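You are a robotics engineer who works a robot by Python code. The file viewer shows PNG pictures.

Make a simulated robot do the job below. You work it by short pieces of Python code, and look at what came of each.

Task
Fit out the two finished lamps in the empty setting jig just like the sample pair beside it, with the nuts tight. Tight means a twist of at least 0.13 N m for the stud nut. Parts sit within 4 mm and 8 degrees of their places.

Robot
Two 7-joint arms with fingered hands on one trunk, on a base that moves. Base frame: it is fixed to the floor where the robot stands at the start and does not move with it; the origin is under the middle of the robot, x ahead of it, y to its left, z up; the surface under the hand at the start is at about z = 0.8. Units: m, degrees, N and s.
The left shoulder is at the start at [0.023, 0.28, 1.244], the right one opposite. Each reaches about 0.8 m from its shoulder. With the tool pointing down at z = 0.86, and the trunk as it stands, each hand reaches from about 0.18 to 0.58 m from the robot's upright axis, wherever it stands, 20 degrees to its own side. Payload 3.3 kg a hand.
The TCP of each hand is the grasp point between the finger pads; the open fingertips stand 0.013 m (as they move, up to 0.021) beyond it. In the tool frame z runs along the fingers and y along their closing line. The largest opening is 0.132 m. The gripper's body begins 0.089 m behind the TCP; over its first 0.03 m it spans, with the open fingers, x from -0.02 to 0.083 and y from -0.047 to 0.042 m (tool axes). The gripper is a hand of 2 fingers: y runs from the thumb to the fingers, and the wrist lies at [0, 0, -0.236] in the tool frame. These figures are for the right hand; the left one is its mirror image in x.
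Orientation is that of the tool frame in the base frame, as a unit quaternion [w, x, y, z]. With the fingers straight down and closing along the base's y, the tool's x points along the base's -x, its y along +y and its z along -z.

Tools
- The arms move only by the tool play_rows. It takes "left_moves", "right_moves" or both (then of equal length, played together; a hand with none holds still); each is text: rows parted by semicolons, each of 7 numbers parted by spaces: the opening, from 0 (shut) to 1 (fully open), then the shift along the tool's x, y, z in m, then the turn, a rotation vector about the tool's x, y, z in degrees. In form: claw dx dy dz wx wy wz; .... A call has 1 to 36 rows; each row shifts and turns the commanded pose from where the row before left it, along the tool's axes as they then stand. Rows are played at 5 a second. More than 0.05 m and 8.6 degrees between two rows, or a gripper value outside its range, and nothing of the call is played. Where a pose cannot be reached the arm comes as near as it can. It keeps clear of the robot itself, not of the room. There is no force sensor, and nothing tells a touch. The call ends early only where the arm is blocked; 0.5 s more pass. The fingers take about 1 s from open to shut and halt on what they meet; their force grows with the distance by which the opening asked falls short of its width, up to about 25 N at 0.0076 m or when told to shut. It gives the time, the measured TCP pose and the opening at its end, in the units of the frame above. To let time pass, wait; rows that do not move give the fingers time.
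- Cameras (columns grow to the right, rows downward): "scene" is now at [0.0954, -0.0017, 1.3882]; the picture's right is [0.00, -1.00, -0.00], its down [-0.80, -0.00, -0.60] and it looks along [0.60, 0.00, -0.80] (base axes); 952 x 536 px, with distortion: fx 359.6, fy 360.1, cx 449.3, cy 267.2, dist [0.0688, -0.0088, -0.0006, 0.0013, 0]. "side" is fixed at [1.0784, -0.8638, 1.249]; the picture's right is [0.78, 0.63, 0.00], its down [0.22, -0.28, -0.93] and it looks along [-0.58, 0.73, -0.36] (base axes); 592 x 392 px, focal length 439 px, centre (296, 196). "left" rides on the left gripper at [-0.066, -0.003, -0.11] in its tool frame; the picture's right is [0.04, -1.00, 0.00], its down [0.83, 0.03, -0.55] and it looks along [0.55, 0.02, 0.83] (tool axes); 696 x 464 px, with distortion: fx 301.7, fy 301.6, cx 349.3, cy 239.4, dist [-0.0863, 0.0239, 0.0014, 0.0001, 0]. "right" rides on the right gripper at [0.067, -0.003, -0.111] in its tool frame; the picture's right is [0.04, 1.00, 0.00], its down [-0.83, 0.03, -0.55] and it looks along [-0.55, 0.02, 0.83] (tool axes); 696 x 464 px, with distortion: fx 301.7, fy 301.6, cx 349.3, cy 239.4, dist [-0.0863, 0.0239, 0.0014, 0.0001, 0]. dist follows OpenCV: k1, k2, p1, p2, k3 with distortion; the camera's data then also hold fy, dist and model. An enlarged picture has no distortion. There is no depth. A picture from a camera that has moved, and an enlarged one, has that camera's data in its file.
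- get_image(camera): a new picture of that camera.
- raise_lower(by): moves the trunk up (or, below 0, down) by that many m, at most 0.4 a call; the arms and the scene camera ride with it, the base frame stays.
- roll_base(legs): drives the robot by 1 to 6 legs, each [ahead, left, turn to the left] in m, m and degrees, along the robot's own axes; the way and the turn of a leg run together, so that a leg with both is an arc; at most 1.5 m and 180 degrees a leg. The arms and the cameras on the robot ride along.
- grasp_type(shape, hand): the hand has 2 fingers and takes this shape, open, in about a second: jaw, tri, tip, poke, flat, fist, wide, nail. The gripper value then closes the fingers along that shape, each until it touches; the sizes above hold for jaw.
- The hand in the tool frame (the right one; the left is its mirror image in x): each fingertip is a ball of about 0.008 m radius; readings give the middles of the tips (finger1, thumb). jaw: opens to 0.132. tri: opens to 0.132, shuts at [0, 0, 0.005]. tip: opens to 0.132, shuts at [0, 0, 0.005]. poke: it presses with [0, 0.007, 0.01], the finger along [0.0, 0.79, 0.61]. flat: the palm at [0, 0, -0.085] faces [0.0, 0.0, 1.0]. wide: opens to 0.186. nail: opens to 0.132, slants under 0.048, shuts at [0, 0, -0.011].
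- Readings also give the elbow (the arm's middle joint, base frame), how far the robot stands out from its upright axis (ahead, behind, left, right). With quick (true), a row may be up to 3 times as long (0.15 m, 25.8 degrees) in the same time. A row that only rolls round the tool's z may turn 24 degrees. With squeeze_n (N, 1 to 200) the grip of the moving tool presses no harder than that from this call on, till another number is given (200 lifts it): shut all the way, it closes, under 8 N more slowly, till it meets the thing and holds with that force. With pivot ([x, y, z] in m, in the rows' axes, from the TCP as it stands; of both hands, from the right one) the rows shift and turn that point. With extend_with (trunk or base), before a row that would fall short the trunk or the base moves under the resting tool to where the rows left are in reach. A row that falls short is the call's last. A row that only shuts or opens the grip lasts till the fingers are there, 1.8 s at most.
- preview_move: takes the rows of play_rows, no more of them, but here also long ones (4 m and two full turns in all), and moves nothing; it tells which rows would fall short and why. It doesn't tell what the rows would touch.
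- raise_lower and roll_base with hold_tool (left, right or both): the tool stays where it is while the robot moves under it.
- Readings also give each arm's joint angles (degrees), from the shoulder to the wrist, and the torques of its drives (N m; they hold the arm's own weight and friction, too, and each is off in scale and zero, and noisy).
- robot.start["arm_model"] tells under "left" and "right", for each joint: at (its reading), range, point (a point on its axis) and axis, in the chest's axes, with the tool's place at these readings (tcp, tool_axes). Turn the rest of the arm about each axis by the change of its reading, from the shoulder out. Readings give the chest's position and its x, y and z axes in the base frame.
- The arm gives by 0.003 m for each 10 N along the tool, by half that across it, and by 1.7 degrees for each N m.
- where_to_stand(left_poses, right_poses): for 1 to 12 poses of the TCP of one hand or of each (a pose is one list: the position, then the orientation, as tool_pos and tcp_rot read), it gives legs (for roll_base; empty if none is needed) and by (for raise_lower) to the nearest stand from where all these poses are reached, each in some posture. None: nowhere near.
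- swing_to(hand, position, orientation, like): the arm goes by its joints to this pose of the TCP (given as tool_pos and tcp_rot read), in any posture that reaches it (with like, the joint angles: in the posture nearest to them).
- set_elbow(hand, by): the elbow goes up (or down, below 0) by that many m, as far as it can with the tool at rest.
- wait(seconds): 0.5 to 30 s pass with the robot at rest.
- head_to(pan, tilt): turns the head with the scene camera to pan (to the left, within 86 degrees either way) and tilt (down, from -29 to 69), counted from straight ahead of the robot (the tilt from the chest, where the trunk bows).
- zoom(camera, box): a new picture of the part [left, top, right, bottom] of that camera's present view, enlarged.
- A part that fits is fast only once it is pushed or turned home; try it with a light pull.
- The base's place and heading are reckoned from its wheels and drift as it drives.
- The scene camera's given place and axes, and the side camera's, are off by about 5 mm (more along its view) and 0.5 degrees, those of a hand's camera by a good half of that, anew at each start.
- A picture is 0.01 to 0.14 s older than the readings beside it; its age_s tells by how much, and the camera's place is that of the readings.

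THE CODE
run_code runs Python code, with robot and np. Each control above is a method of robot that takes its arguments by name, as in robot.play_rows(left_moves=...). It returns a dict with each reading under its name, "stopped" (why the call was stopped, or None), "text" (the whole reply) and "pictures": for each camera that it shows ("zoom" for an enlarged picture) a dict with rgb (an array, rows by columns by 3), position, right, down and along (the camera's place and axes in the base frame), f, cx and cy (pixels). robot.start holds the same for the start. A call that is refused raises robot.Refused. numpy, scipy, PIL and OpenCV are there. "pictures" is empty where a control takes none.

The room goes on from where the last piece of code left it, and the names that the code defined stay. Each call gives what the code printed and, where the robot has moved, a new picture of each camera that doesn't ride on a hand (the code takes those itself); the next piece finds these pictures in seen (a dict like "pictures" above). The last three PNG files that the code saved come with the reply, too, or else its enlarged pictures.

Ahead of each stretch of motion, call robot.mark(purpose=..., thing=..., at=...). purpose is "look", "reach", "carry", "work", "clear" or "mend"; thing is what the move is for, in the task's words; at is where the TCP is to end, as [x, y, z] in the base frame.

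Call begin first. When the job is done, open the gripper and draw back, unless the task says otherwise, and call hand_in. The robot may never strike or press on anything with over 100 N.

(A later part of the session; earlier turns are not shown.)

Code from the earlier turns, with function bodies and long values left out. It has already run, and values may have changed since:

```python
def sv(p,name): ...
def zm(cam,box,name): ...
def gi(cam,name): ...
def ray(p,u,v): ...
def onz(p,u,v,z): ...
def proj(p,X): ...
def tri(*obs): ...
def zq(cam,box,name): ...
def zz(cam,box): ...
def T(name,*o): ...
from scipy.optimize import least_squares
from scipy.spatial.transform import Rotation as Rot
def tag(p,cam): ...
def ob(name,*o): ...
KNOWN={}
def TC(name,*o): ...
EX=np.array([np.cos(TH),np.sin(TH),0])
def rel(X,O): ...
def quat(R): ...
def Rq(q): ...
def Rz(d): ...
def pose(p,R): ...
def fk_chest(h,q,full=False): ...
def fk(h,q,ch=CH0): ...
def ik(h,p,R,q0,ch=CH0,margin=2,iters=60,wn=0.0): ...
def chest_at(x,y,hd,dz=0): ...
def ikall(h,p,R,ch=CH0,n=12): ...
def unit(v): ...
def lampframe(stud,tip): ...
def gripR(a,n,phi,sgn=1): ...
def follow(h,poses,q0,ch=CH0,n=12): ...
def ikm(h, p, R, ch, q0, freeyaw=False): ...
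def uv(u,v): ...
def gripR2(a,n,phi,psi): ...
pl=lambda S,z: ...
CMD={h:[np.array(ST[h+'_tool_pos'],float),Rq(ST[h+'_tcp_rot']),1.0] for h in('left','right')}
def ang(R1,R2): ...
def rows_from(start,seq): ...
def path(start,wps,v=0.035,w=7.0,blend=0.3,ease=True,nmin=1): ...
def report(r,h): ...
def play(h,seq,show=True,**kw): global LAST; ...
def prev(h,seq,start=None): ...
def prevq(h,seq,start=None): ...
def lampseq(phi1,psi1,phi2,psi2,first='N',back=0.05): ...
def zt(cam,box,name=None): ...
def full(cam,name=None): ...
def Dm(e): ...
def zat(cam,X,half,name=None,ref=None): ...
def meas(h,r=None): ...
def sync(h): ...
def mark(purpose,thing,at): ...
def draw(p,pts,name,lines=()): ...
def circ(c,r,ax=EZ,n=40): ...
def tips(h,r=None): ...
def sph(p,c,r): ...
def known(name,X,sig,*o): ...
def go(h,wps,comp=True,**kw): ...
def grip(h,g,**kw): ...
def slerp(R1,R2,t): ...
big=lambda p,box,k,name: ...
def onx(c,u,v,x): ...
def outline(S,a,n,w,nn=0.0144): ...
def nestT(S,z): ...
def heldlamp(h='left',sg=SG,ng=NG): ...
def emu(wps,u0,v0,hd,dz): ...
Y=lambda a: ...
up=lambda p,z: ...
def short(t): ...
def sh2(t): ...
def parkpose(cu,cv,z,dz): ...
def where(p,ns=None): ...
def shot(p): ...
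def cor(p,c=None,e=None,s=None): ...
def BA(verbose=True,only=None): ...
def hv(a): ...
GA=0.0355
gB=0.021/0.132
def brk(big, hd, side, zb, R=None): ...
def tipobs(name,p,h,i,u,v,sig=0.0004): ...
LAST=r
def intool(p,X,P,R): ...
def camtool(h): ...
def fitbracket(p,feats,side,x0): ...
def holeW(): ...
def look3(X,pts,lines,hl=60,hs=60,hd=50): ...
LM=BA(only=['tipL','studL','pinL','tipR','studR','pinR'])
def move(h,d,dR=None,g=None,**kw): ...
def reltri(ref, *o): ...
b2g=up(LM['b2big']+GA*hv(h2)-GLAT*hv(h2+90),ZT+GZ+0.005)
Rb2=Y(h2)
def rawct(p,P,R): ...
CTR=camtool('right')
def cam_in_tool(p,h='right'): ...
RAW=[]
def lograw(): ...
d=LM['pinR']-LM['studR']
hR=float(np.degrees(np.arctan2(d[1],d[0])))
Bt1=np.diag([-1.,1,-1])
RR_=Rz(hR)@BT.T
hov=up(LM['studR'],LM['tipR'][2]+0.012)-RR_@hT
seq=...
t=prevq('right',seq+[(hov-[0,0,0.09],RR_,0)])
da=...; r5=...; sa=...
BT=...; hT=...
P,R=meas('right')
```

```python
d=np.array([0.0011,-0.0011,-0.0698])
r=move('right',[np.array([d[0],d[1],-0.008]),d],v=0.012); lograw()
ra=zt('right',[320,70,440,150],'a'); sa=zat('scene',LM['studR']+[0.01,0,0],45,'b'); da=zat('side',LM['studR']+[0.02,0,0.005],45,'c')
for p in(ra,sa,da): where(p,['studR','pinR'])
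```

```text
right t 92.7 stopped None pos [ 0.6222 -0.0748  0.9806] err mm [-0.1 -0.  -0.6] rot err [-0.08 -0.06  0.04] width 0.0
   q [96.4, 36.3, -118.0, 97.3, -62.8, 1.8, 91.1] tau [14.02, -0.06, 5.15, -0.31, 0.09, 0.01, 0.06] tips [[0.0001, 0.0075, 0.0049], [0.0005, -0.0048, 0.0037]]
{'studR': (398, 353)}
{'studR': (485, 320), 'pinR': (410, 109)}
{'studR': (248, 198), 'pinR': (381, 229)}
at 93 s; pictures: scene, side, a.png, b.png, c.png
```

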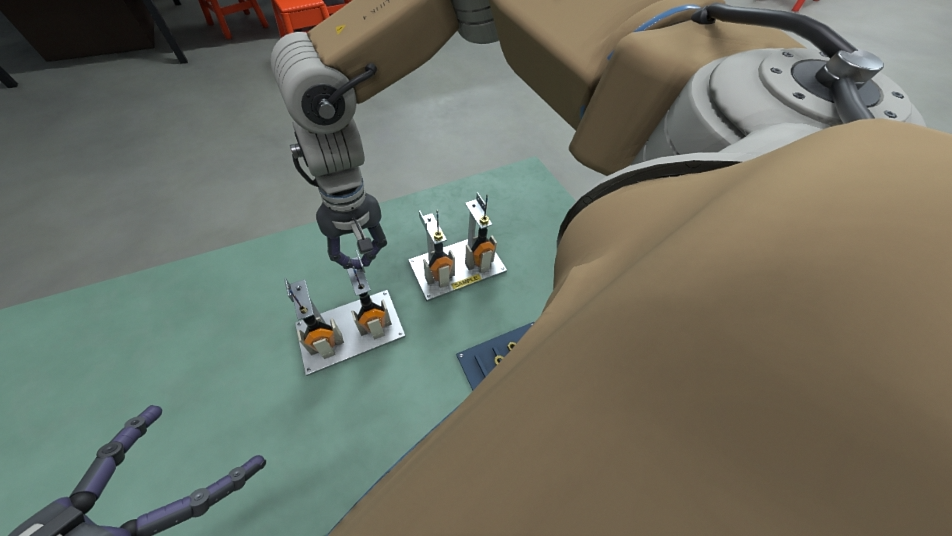

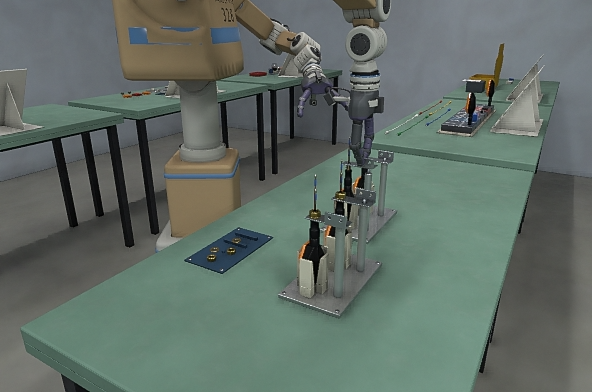

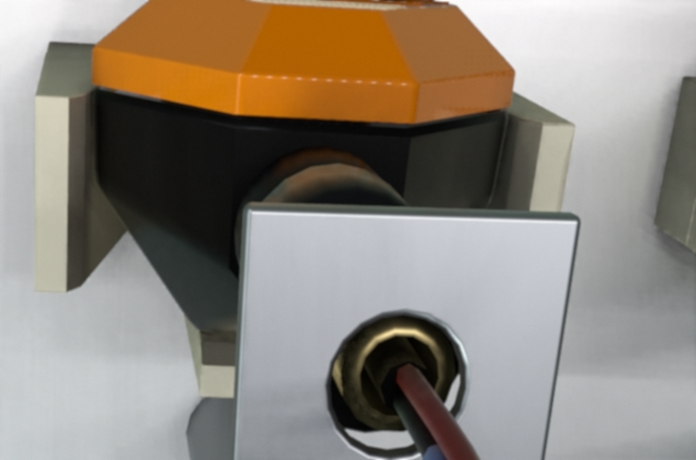

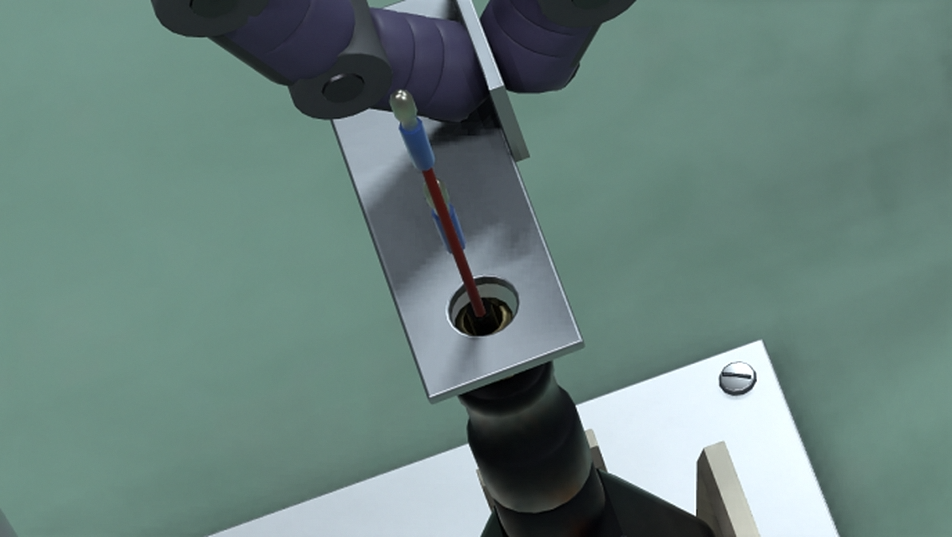

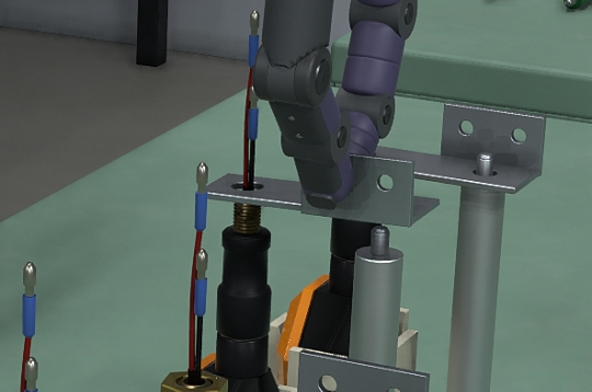

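```python
Hh=reltri(LM['studR'],(ra,(398,385),(397,371)),(sa,(483,306),(484,322)),(da,(247,186),(247,198)))
e=Hh-LM['studR']
r=move('right',[np.array([-e[0],-e[1],-0.002]),np.array([-e[0],-e[1],0.9462-Hh[2]])],v=0.004); lograw()
la,sa,da=look3(LM['studR']+[0.02,0,0.0],[LM['studR'],LM['pinR']],[],hl=60,hs=50,hd=45)
```

```text
rel mm [ 0.1394 -0.6545  4.4371] [0.07 0.09 0.06]
right t 94.1 stopped None pos [ 0.6225 -0.0742  0.9662] err mm [ 0.4 -0.1 -0.1] rot err [-0.08 -0.06  0.04] width 0.0
   q [94.3, 35.6, -118.3, 95.7, -61.4, 0.7, 90.3] tau [13.34, -0.63, 4.91, -0.5, 0.13, -0.03, 0.03] tips [[0.0001, 0.0075, 0.0049], [-0.0006, -0.0056, 0.0048]]
at 94 s; pictures: scene, side, a.png, b.png, c.png
```

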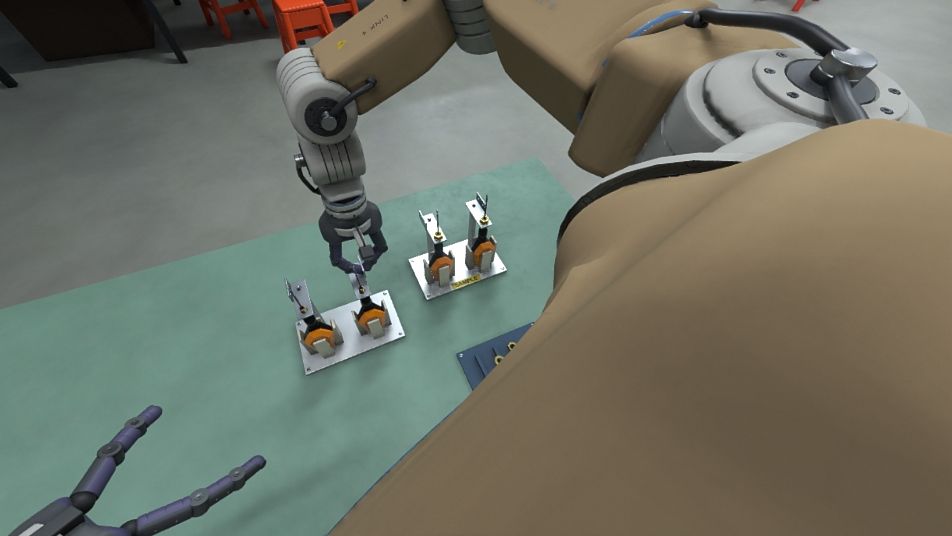

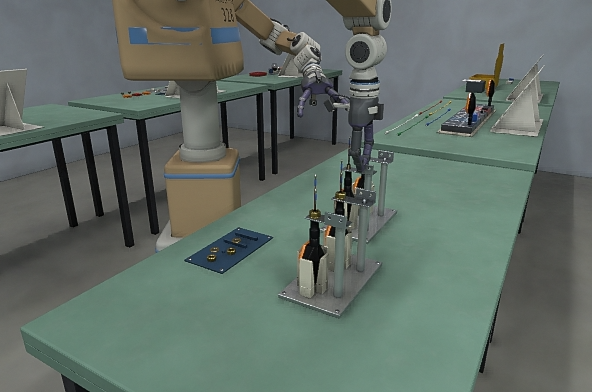

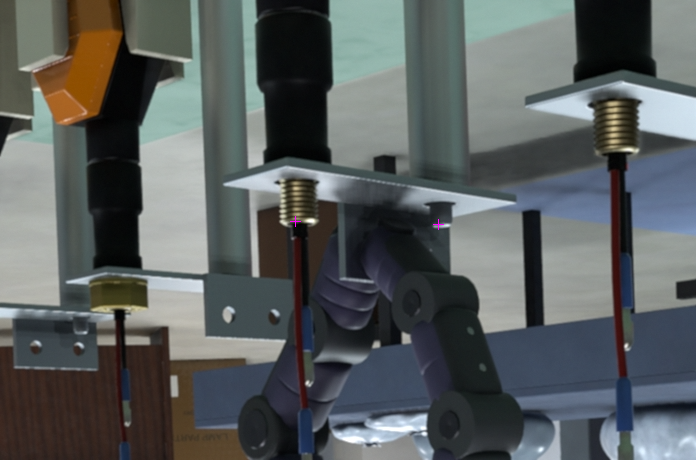

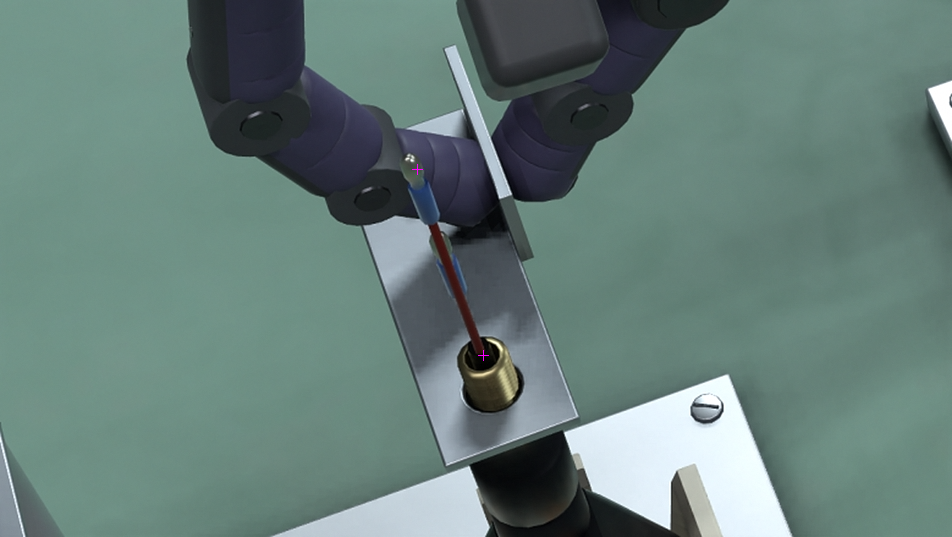

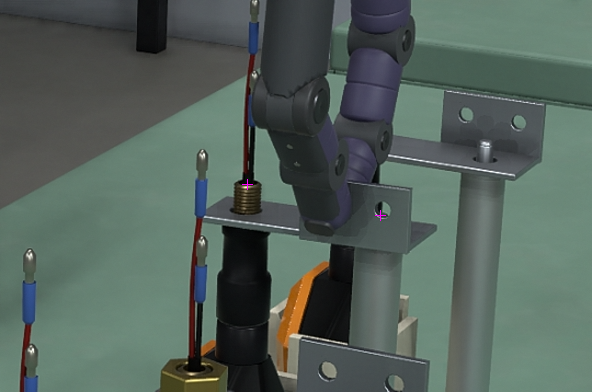

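```python
P,R,_=CMD['right']
Rw=Y(7.9); wR=LM['wRail'].copy()
wps=[(P+[0,0,0.025],R,0.012/0.132),(P+[0,-0.01,0.085],Rw,0.2),(np.array([0.535,-0.16,1.03]),Rw,0.5),(up(wR,0.90)+[0.01,0.01,0],Rw,0.9),(up(wR,0.865),Rw,1.0)]
seq=path([P,R,0.012/0.132],wps,v=0.034,w=8.0,blend=0.45)
t=prevq('right',seq+[(up(wR,0.80),Rw,0.3)]); print(len(seq),t)
if t.startswith('every'):
    mark('clear','right bracket',up(P,1.05))
    r=play('right',[(P,R,0.012/0.132)],show=False)
    mark('reach','washer',wR)
    r=play('right',seq); lograw()
    r=robot.grasp_type(shape='nail',hand='right'); LAST=r; CMD['right'][2]=1.0; report(r,'right')
    R4=full('right','a'); where(R4); da=zat('side',wR+[0,0,0.05],90,'b')
```

```text
15 every row is in reach
right t 99.1 stopped None pos [ 0.4445 -0.2889  0.8662] err mm [ 0.5 -2.1  1.2] rot err [0.23 0.02 0.17] width 0.1317
   q [61.4, 61.4, -125.0, 131.6, -44.4, -47.5, 85.5] tau [5.03, 2.55, 1.91, 3.21, -0.11, 0.0, 0.08] tips [[0.0003, 0.0747, 0.0046], [0.0002, -0.0741, 0.0051]]
right t 100.0 stopped None pos [ 0.4444 -0.2888  0.8662] err mm [ 0.4 -2.   1.2] rot err [0.23 0.02 0.17] width 0.1317
   q [61.4, 61.4, -125.0, 131.6, -44.4, -47.5, 85.6] tau [5.41, 3.01, 1.84, 3.19, -0.01, 0.04, 0.04] tips [[0.0003, 0.0747, 0.0046], [0.0002, -0.0741, 0.0051]]
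{'tFL': (442, 236), 'tNL': (472, 108), 'tFR': (205, 228), 'tNR': (174, 98), 'wRail': (354, 181), 'wFlat': (276, 135), 'nut1': (292, 202), 'nut2': (218, 175), 'sNL': (420, 368), 'sNR': (230, 363), 'sFL': (404, 419), 'jNR': (527, 328), 'jFR': (490, 392), 'b1big': (399, 447), 'b1ft1': (380, 461), 'b1ft2': (358, 454), 'b1c': (372, 431), 'b2big': (106, 349), 'b2ft1': (100, 383), 'b2ft2': (124, 402), 'b2c1': (108, 339), 'b2c2': (87, 342), 'b2c3': (154, 383)}
at 100 s; pictures: scene, side, a.png, b.png
```

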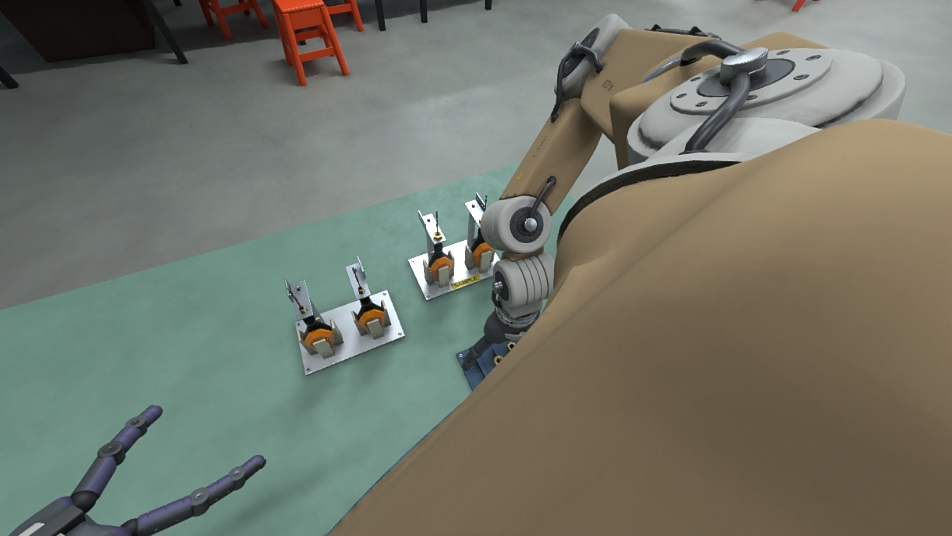

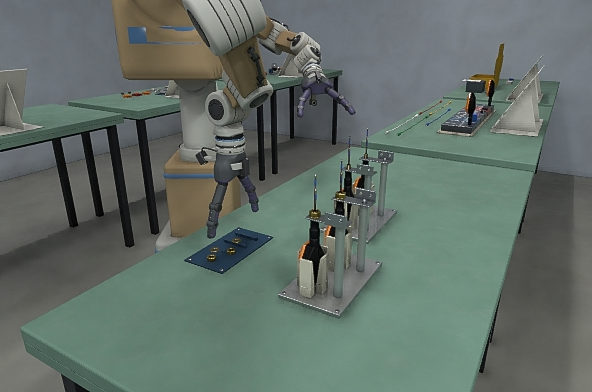

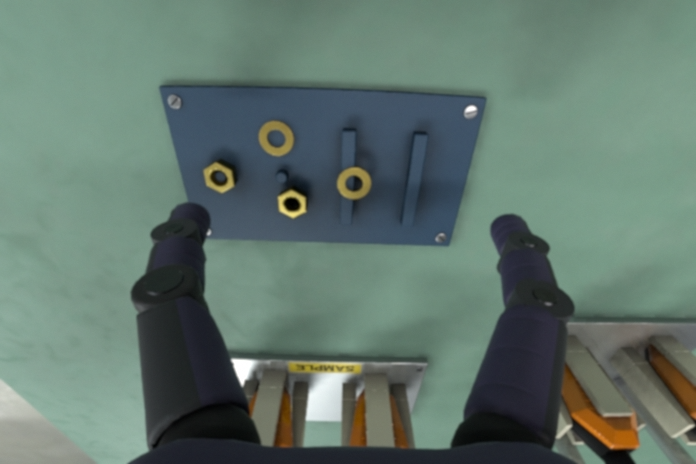

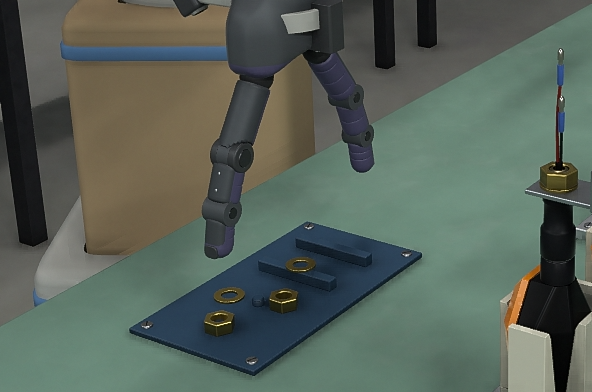

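```python
rt1=zt('right',[190,110,390,243],'a'); rt2=zt('right',[150,75,500,308],'b'); dt=zat('side',[0.445,-0.325,0.81],33,'c')
where(rt1,['wRail','wFlat','nut1','nut2']); where(rt2,['tFL','tNL','tNR','tFR']); where(dt,['wRail','wFlat','nut1','nut2'])
```

```text
{'wRail': (570, 251), 'wFlat': (306, 95), 'nut1': (363, 323), 'nut2': (110, 230)}
{'tFL': (572, 320), 'tNL': (635, 73), 'tNR': (54, 48), 'tFR': (123, 305)}
{'wRail': (407, 126), 'wFlat': (214, 210), 'nut1': (362, 209), 'nut2': (187, 270)}
at 100 s; pictures: a.png, b.png, c.png
```

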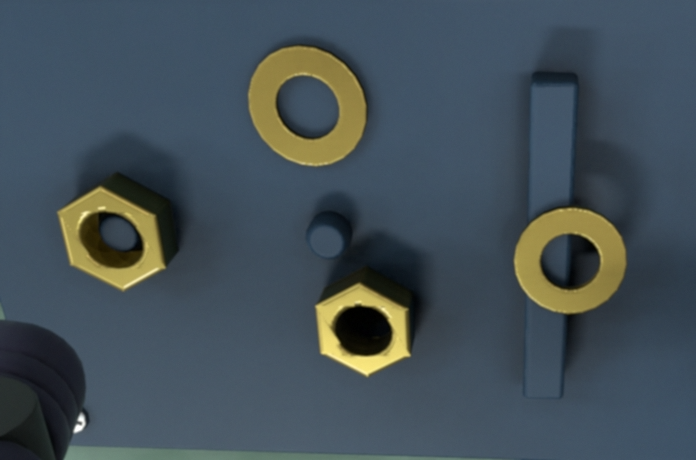

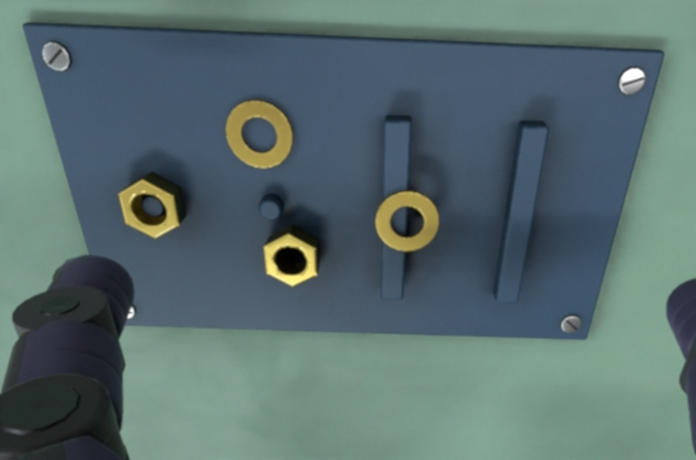

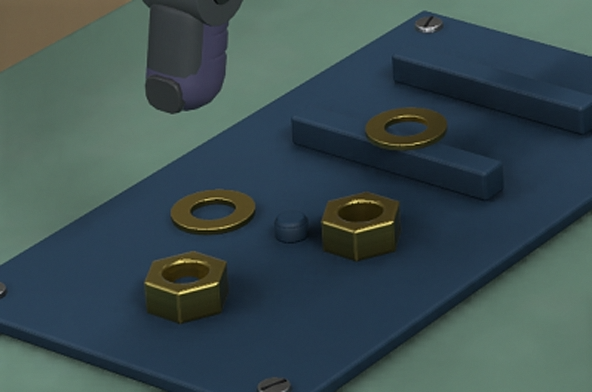

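```python
ob('wRail',(rt1,570.5,260.5),(dt,406,126)); ob('wFlat',(rt1,307.5,105.5),(dt,213,209)); ob('nut1',(rt1,363.5,329),(dt,361,209)); ob('nut2',(rt1,111.5,238),(dt,186,270))
ob('tFL',(rt2,571,324)); ob('tNL',(rt2,632,81)); ob('tNR',(rt2,56,56))
# the earlier fingertip tie used one noisy reading: loosen it
for n in('Rt0','Rt1'): KNOWN[n]=(KNOWN[n][0],0.0012)
LM=BA(only=['tipL','studL','studR','wRail','wFlat','nut1','nut2','tFL'])
print('camtool',camtool('right')['position'],'raw mean',np.mean(RAW,0),np.std(RAW,0))
q=cor(rt1)
z=LM['wRail'][2]; print('washer OD',np.linalg.norm(onz(q,514,261,z)-onz(q,627,260,z)),'ID',np.linalg.norm(onz(q,540,261,z)-onz(q,600,260,z)))
print('rail',[rel(onz(q,u,v,z-0.0016),LM['wRail']) for u,v in[(531,88),(577,88),(525,396),(563,396)]])
def hexfit(p,cs,z):
    X=np.array([onz(cor(p),u,v,z) for u,v in cs]); c=X.mean(0); d=X-c; a=np.arctan2(d[:,1],d[:,0])
    a6=np.degrees(np.angle(np.exp(6j*a).mean()))/6; R=np.linalg.norm(d,axis=1).mean()
    print('centre',c,'corner angle',round(a6,1),'AF',round(R*2*np.cos(np.pi/6)*1000,1)); return c,a6
N1=hexfit(rt1,[(360,283),(408,308),(410,355),(367,376),(320,352),(316,305)],LM['nut1'][2])
N2=hexfit(rt1,[(100,186),(153,214),(165,265),(123,290),(70,263),(58,212)],LM['nut2'][2])
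print('nut bore',np.linalg.norm(onz(q,334,329,LM['nut1'][2])-onz(q,393,329,LM['nut1'][2])))
qd=cor(dt)
def zof(q,u,v,xy):
    o,d=ray(q,u,v); t=((np.array(xy[:2])-o[:2])@d[:2])/(d[:2]@d[:2]); return (o+t*d)[2]
c=N1[0]; cs=[c+0.0098*hv(N1[1]+60*k) for k in range(6)]; print([np.round(proj(qd,x)) for x in cs])
```

```text
scene [ 0.3157 -1.9058 10.1586] [-0.037  -0.1592  0.0418]
side [-2.1697  1.9185 -7.4755] [-0.3628 -0.0686  0.152 ]
left [-0.9433  0.7928 -7.1528] [-0.0622  0.097  -0.0449]
right [-0.8192 -1.4257 -3.4994] [-0.0302 -0.1385  0.1208]
ep 1 [ 0.0327 -0.3876  0.0053] [-0.0001 -0.0054  0.0019]
ep 2 [-0.8439  5.569  -0.0659] [-0.0016  0.0095  0.7325]
shots [('l', [-0.5, -0.2, -0.4]), ('l', [-0.2, 0.2, 0.1]), ('l', [0.3, -0.1, -0.2]), ('l', [-0.2, -0.1, 0.0]), ('l', [0.4, -0.1, 0.2]), ('l', [-0.7, 0.0, 0.1]), ('r', [0.1, -0.1, -0.1]), ('r', [0.1, -0.6, -0.5]), ('r', [-0.1, -0.5, 0.2]), ('r', [-0.1, 0.2, -0.1]), ('r', [-0.1, 0.6, 0.4]), ('s', [0.5, 0.2, -0.1]), ('s', [-0.1, 0.1, -0.0]), ('s', [-0.1, 0.0, -0.1]), ('s', [0.0, -0.0, -0.0]), ('s', [-0.3, -0.4, 0.3])]
tipL [0.571  0.0336 1.0213] [0.3, 0.1, 0.2, 0.2, 0.1, 0.2, 0.3]
studL [0.5705 0.0339 0.9565] [0.3, 0.2, 0.3, 0.5, 0.3, 0.2, 0.3, 0.5]
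studR [ 0.5838 -0.0648  0.9566] [0.4, 0.0, 0.4, 0.2, 0.4, 0.2, 0.0]
wRail [ 0.444  -0.287   0.8126] [0.1, 0.2, 0.2, 0.5, 0.2, 0.2, 0.1, 0.2]
wFlat [ 0.4276 -0.3354  0.8045] [0.2, 0.2, 0.2, 0.3, 0.1, 0.0, 0.2]
nut1 [ 0.4649 -0.322   0.8113] [0.2, 0.1, 0.2, 0.3, 0.1, 0.2, 0.1]
nut2 [ 0.4548 -0.367   0.8113] [0.2, 0.3, 0.2, 0.3, 0.1, 0.1]
tFL [ 0.4766 -0.2188  0.8039] [0.2, 0.1, 0.3, 0.1, 0.1, 0.1]
camtool [ 0.0693 -0.0045 -0.1132] raw mean [  66.1136   -4.3042 -111.0524] [0.3608 1.2202 0.8027]
washer OD 0.01998340981077441 ID 0.010611094340527425
rail [array([-28.8501,  -7.7295,  -1.6   ]), array([-29.1555,  -0.2802,  -1.6   ]), array([29.1026, -7.2515, -1.6   ]), array([28.8017,  0.1162, -1.6   ])]
centre [ 0.465  -0.322   0.8113] corner angle 8.0 AF 16.8
centre [ 0.4549 -0.367   0.8113] corner angle 8.8 AF 16.6
nut bore 0.010953709449946083
[array([395., 220.]), array([401., 200.]), array([368., 190.]), array([329., 199.]), array([322., 219.]), array([355., 230.])]
at 100 s; pictures: none, as the robot has not moved
```

```python
def tcp_cam(p,s=None):
    q=cor(p) if s is None else cor(p,s=s)
    C=np.array([q['right'],q['down'],q['along']]).T; Ct=np.array([CTR['right'],CTR['down'],CTR['along']]).T
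    R=C@Ct.T; return q['position']-R@CTR['position'],R
Pc,Rc=tcp_cam(rt1); print('tcp by camera',Pc,'cmd',CMD['right'][0],'reading',meas('right')[0])
wR=LM['wRail'].copy()
off=CMD['right'][0]-Pc
gW=0.030/0.132
r=play('right',path(CMD['right'],[(up(wR,0.832)+off,Rw,gW)],v=0.008,nmin=5)); lograw()
r=LAST; tp=tips('right')
rn=zt('right',[251,150,451,283],'a'); dn=zat('side',wR+[0,0,0.025],40,'b'); ln=zat('left',wR+[0,0,0.025],60,'c')
```

```text
tcp by camera [ 0.4439 -0.2881  0.8664] cmd [ 0.444  -0.2868  0.865 ] reading [ 0.4439 -0.2888  0.8662]
right t 101.7 stopped None pos [ 0.4425 -0.2868  0.8316] err mm [-1.5 -1.2  1. ] rot err [0.23 0.03 0.17] width 0.0468
   q [55.4, 58.8, -124.5, 123.7, -35.6, -46.7, 77.7] tau [5.22, 3.92, 1.53, 3.44, 0.06, 0.05, 0.0] tips [[-0.0005, 0.0238, -0.011], [0.0001, -0.0373, -0.0051]]
at 102 s; pictures: scene, side, a.png, b.png, c.png
```

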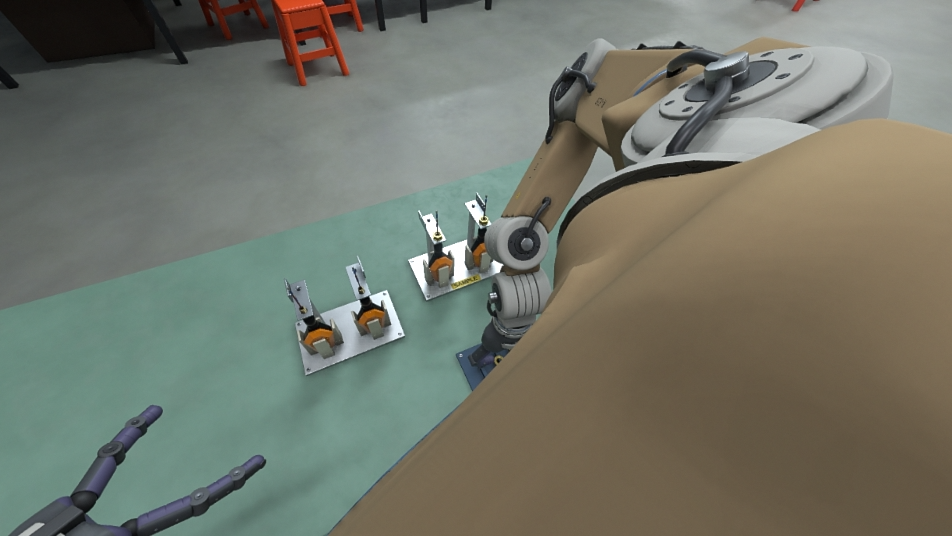

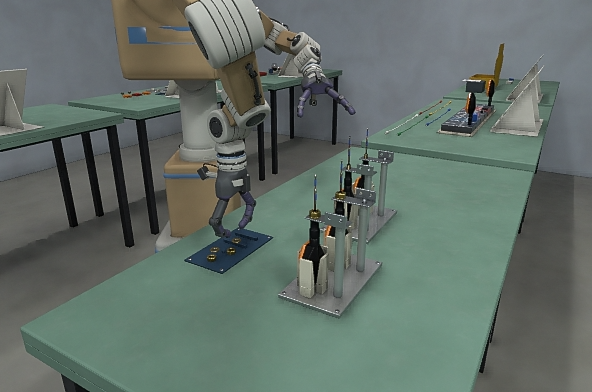

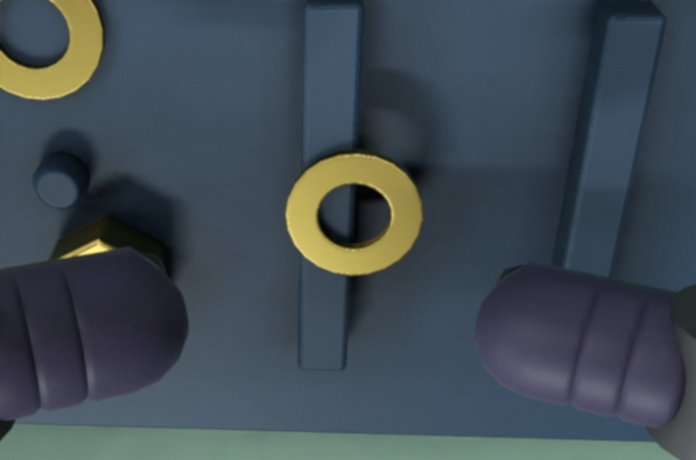

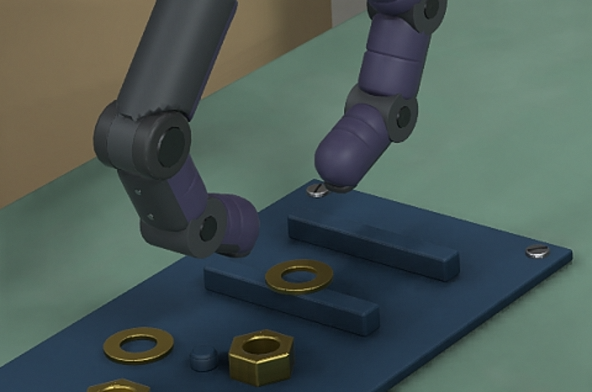

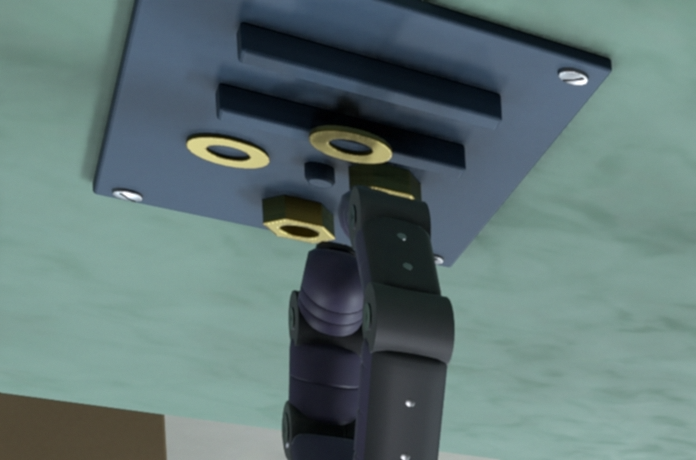

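```python
r=robot.wait(seconds=0.5); LAST=r; report(r,'right'); lograw()
rn=zt('right',[251,150,451,283],'a'); dn=zat('side',wR+[0,0,0.025],40,'b'); ln=zat('left',wR+[0,0,0.025],60,'c')
c=cam_in_tool(rn); print([proj(c,t) for t in LAST['right_fingertips']]); where(rn,['wRail','wFlat']); print(tcp_cam(rn)[0])
```

```text
right t 102.5 stopped None pos [ 0.4427 -0.2869  0.8318] err mm [-1.3 -1.3  1.2] rot err [0.23 0.03 0.17] width 0.031
   q [55.4, 58.9, -124.5, 123.8, -35.5, -46.7, 77.6] tau [5.34, 3.57, 1.6, 3.11, -0.01, 0.04, 0.04] tips [[0.0004, 0.0236, -0.0106], [-0.0003, -0.0243, -0.0107]]
[array([551.8171, 332.6097]), array([153.3162, 325.3277])]
{'wRail': (354, 207), 'wFlat': (31, 21)}
[ 0.4444 -0.287   0.8323]
at 102 s; pictures: scene, side, a.png, b.png, c.png
```

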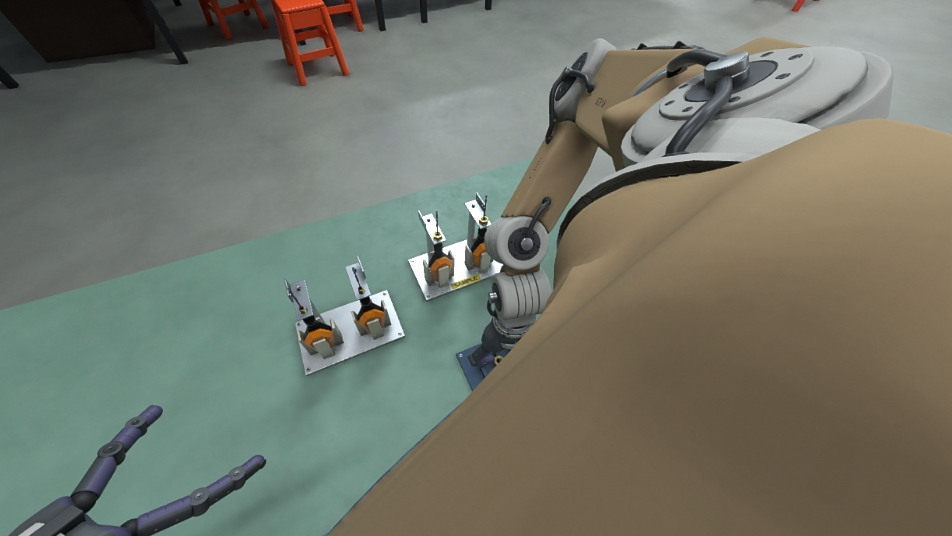

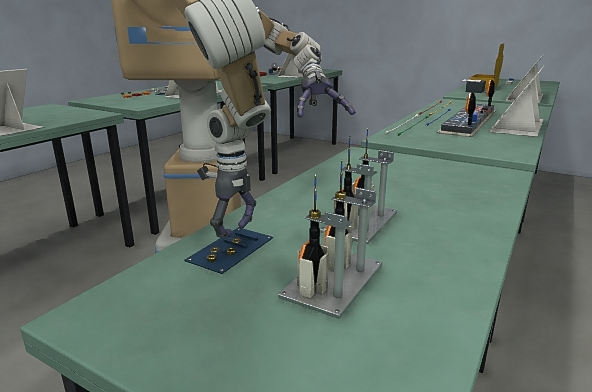

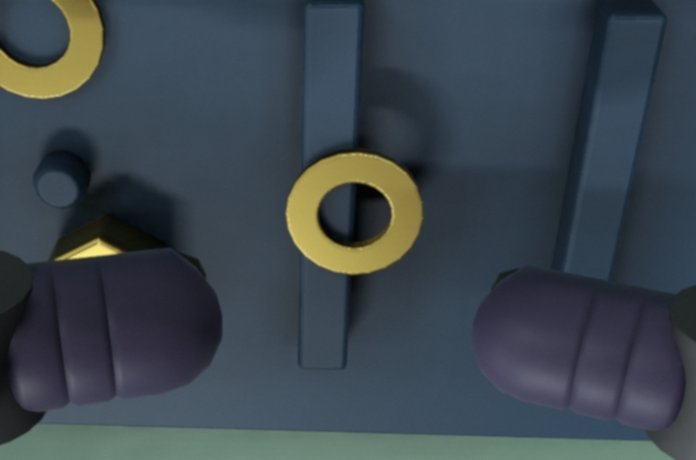

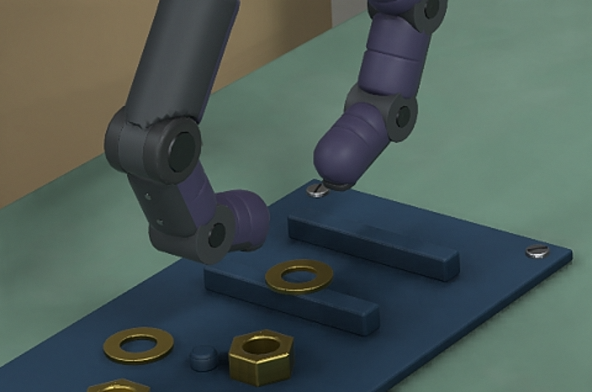

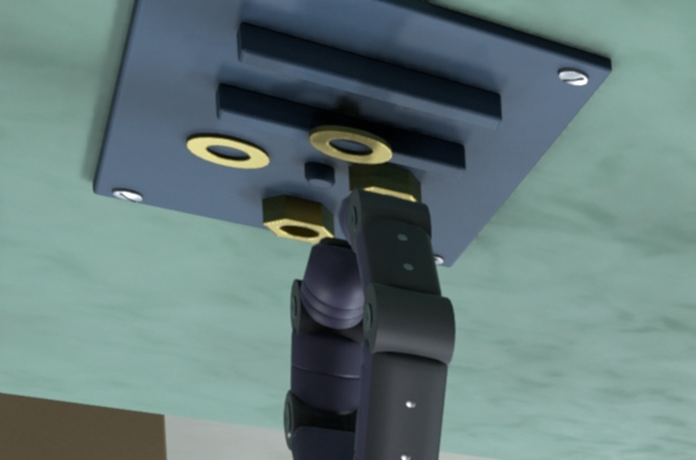

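```python
def tcp_fix(p,marks):
    # tool pose from the hand picture, shifted so that known marks fit (translation only)
    q=cor(p,s=np.zeros(6))
    def res(t):
        qq=dict(q); qq['position']=q['position']+t
        return np.concatenate([(proj(qq,LM[n] if isinstance(n,str) else n)-np.array(uv_))*0.15/q['f']/0.00012 for n,uv_ in marks]+[t/0.0006])
    t=least_squares(res,np.zeros(3),x_scale=1e-3).x
    P,R=tcp_cam(p,np.zeros(6)); return P+t,R,t
Pc,Rc,t=tcp_fix(rn,[('wRail',(354.5,213))]); print(Pc,t*1000)
tp=[Pc+Rc@np.array(x) for x in [(0,0.0236,-0.0107),(0,-0.0243,-0.0107)]]
dn2=zat('side',tp[0],14); draw(dn2,tp,'a',[sph(dn2,x,0.0085) for x in tp])
ln2=zat('left',tp[1],22); draw(ln2,tp+[LM['wRail'],LM['nut2']],'b',[sph(ln2,x,0.0085) for x in tp])
sn=zat('scene',tp[0],25); draw(sn,tp+[LM['wRail']],'c',[sph(sn,x,0.0085) for x in tp])
```

```text
[ 0.4437 -0.2871  0.8319] [-0.6609 -0.1559 -0.3634]
at 102 s; pictures: a.png, b.png, c.png
```

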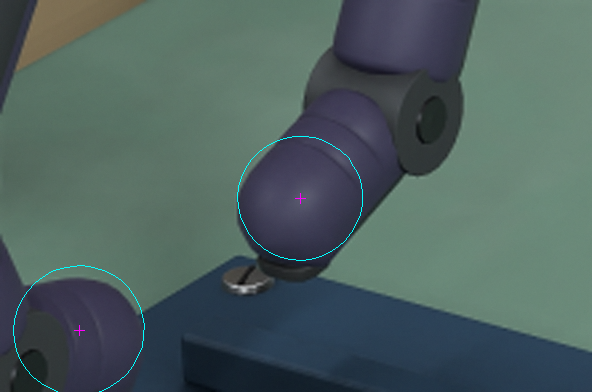

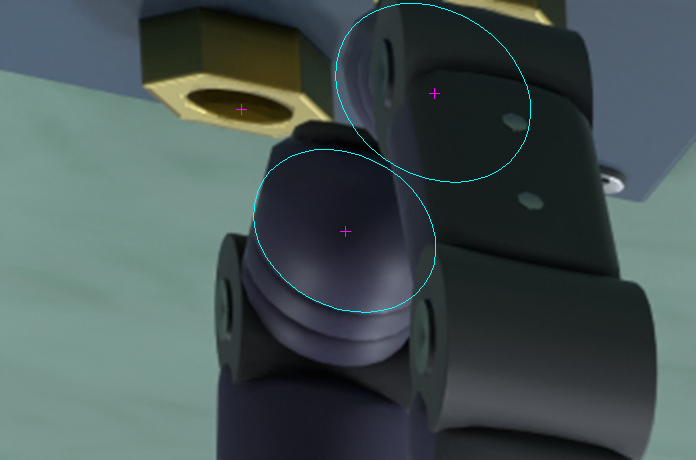

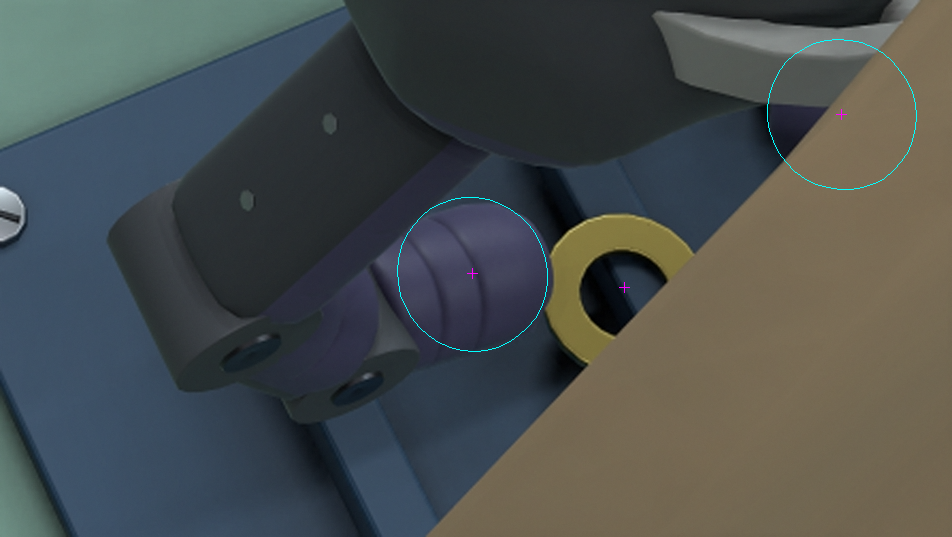

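```python
def toolray(p,u,v,P,R,e=(0,0)):
    o,d=ray(cor(p),u+e[0],v+e[1]); return R.T@(o-P),R.T@d
e=proj(cor(ln2),LM['nut2'])-np.array([240,107]); print(e)
o1,d1=toolray(dn2,291,277,Pc,Rc); o2,d2_=toolray(ln2,333,124,Pc,Rc,e)
print('finger nail on x=0',(o1-d1*o1[0]/d1[0])*1000,d1); print('thumb nail on x=0',(o2-d2_*o2[0]/d2_[0])*1000,d2_)
M=np.diag([1,-1,1.]); o2m=M@o2+[0,-0.0007,0]; d2m=M@d2_
A=2*np.eye(3)-np.outer(d1,d1)-np.outer(d2m,d2m); b=(np.eye(3)-np.outer(d1,d1))@o1+(np.eye(3)-np.outer(d2m,d2m))@o2m
print('joint',np.linalg.solve(A,b)*1000)
for (u,v) in [(203,270),(492,285)]:
    o,d=ray(cam_in_tool(rn),u,v); print([np.round((o+d*(x-o[0])/d[0])*1000,1) for x in(0.003,0.0045)])
big(rn,(120,220,560,420),2,'a')
```

```text
[1.7765 2.7873]
finger nail on x=0 [ 0.     20.7225  0.0994] [0.5623 0.7066 0.4297]
thumb nail on x=0 [  0.     -27.2617   1.8896] [-0.163  -0.9289  0.3324]
joint [ 0.7752 21.7148  0.4175]
[array([  3. , -19.1,  -3.1]), array([  4.5, -18.8,  -5.5])]
[array([ 3. , 16.8, -4.4]), array([ 4.5, 16.3, -6.8])]
at 102 s; pictures: a.png
```

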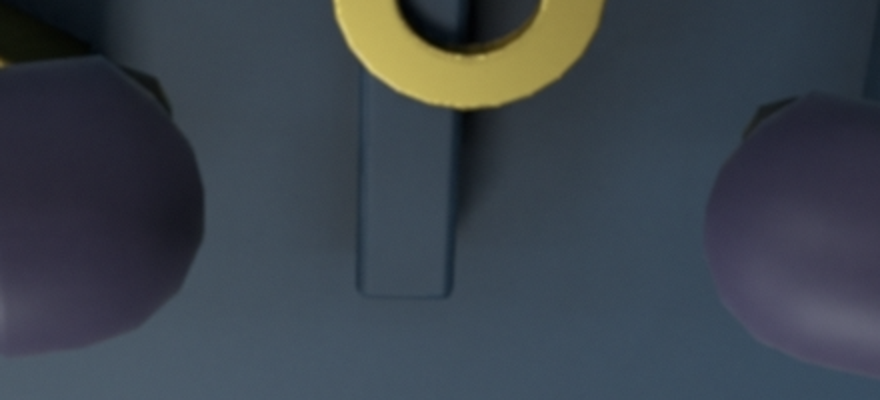

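```python
r=move('right',np.array([0.0003,0.0002,0.8099-Pc[2]]),v=0.007); lograw()
rn=zt('right',[271,175,431,282],'a'); dn=zat('side',wR+[0,0,0.008],25,'b'); ln=zat('left',wR+[0,0,0.01],45,'c'); where(rn,['wRail'])
```

```text
right t 104.0 stopped None pos [ 0.4426 -0.2866  0.8075] err mm [-1.7 -1.2 -1. ] rot err [0.23 0.03 0.17] width 0.031
   q [51.9, 56.8, -124.3, 118.5, -30.4, -45.6, 73.6] tau [4.93, 3.35, 1.51, 2.91, 0.06, -0.02, 0.01] tips [[0.0004, 0.0236, -0.0106], [-0.0003, -0.0243, -0.0107]]
{'wRail': (356, 268)}
at 104 s; pictures: scene, side, a.png, b.png, c.png
```

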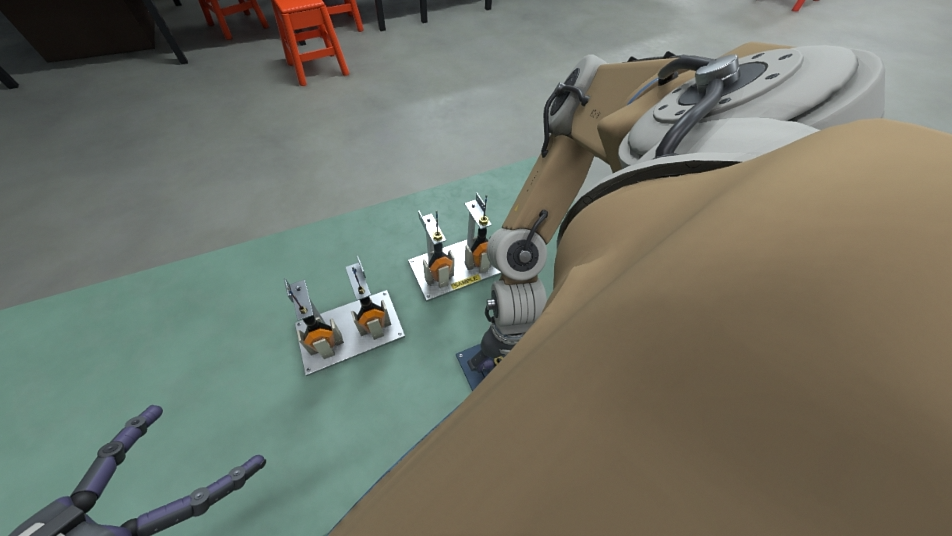

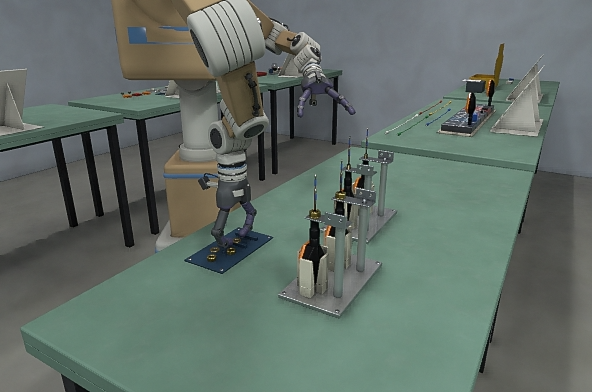

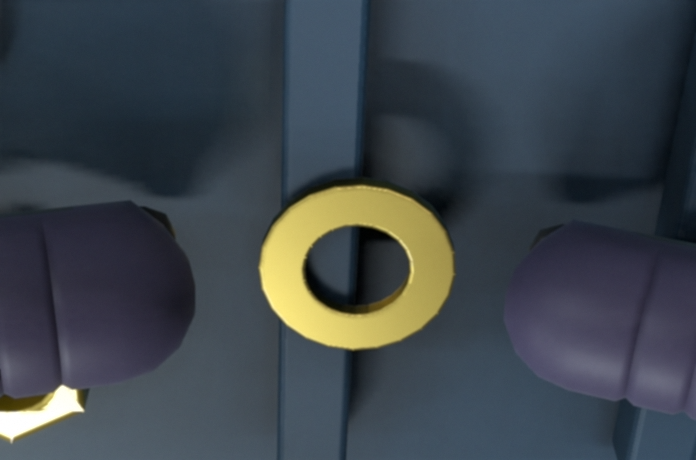

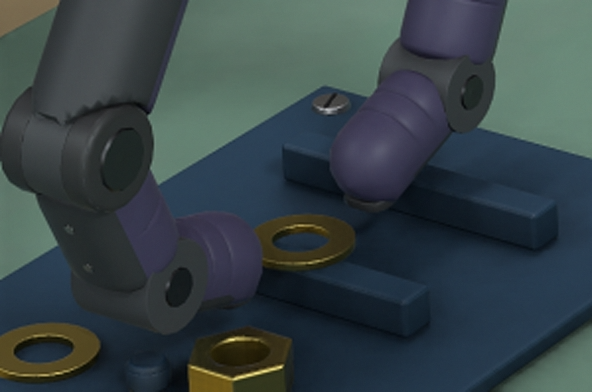

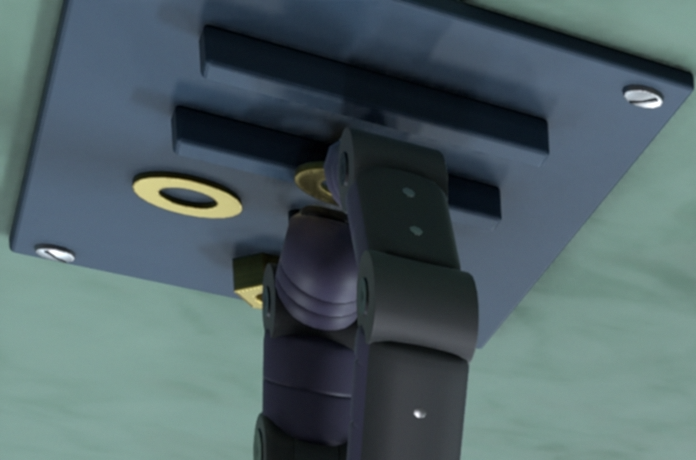

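```python
Pc,Rc,t=tcp_fix(rn,[('wRail',(357,268))]); print('tcp',Pc,t*1000,'washer in tool',Rc.T@(LM['wRail']-Pc)*1000)
c=cam_in_tool(rn); o,d=ray(c,357,268); dist=0.02*c['f']/195/(d@c['along']); print('by size',(o+d*dist)*1000)
o1,d1=toolray(dn,367,210,Pc,Rc); print('finger nail on x=0',(o1-d1*o1[0]/d1[0])*1000)
# nail edge in the world, from the side ray on the vertical plane through the washer
o,d=ray(cor(dn),367,210); tt=((LM['wRail']-o)@EX)/(d@EX); print(rel(o+d*tt,LM['wRail'])); where(dn,['wRail'])
```

```text
tcp [ 0.4428 -0.2872  0.8096] [ 0.0533 -0.1128  0.0194] washer in tool [-1.1384  0.0134 -3.0424]
by size [-1.9343  0.064  -1.8273]
finger nail on x=0 [ 0.     21.1144  0.5813]
[-0.     19.6324 -2.6467]
{'wRail': (301, 239)}
at 104 s; pictures: none, as the robot has not moved
```

```python
P,R,g=CMD['right']; P2=P+0.0013*EX+[0,0,0.0005]
r=play('right',[(P2,R,g),(P2,R,g),(P2,R,0)],squeeze_n=5); lograw()
rn=zt('right',[271,175,431,282],'a'); dn=zat('side',wR+[0,0,0.008],25,'b'); ln=zat('left',wR+[0,0,0.01],45,'c')
```

```text
right t 106.0 stopped None pos [ 0.444  -0.2866  0.8102] err mm [-1.6 -1.3  1.2] rot err [0.23 0.03 0.17] width 0.0115
   q [52.2, 56.8, -124.2, 118.6, -30.9, -45.5, 73.9] tau [5.02, 3.54, 1.55, 3.09, 0.01, 0.03, 0.05] tips [[-0.0001, 0.0116, -0.01], [0.0005, -0.0176, -0.0106]]
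at 106 s; pictures: scene, side, a.png, b.png, c.png
```

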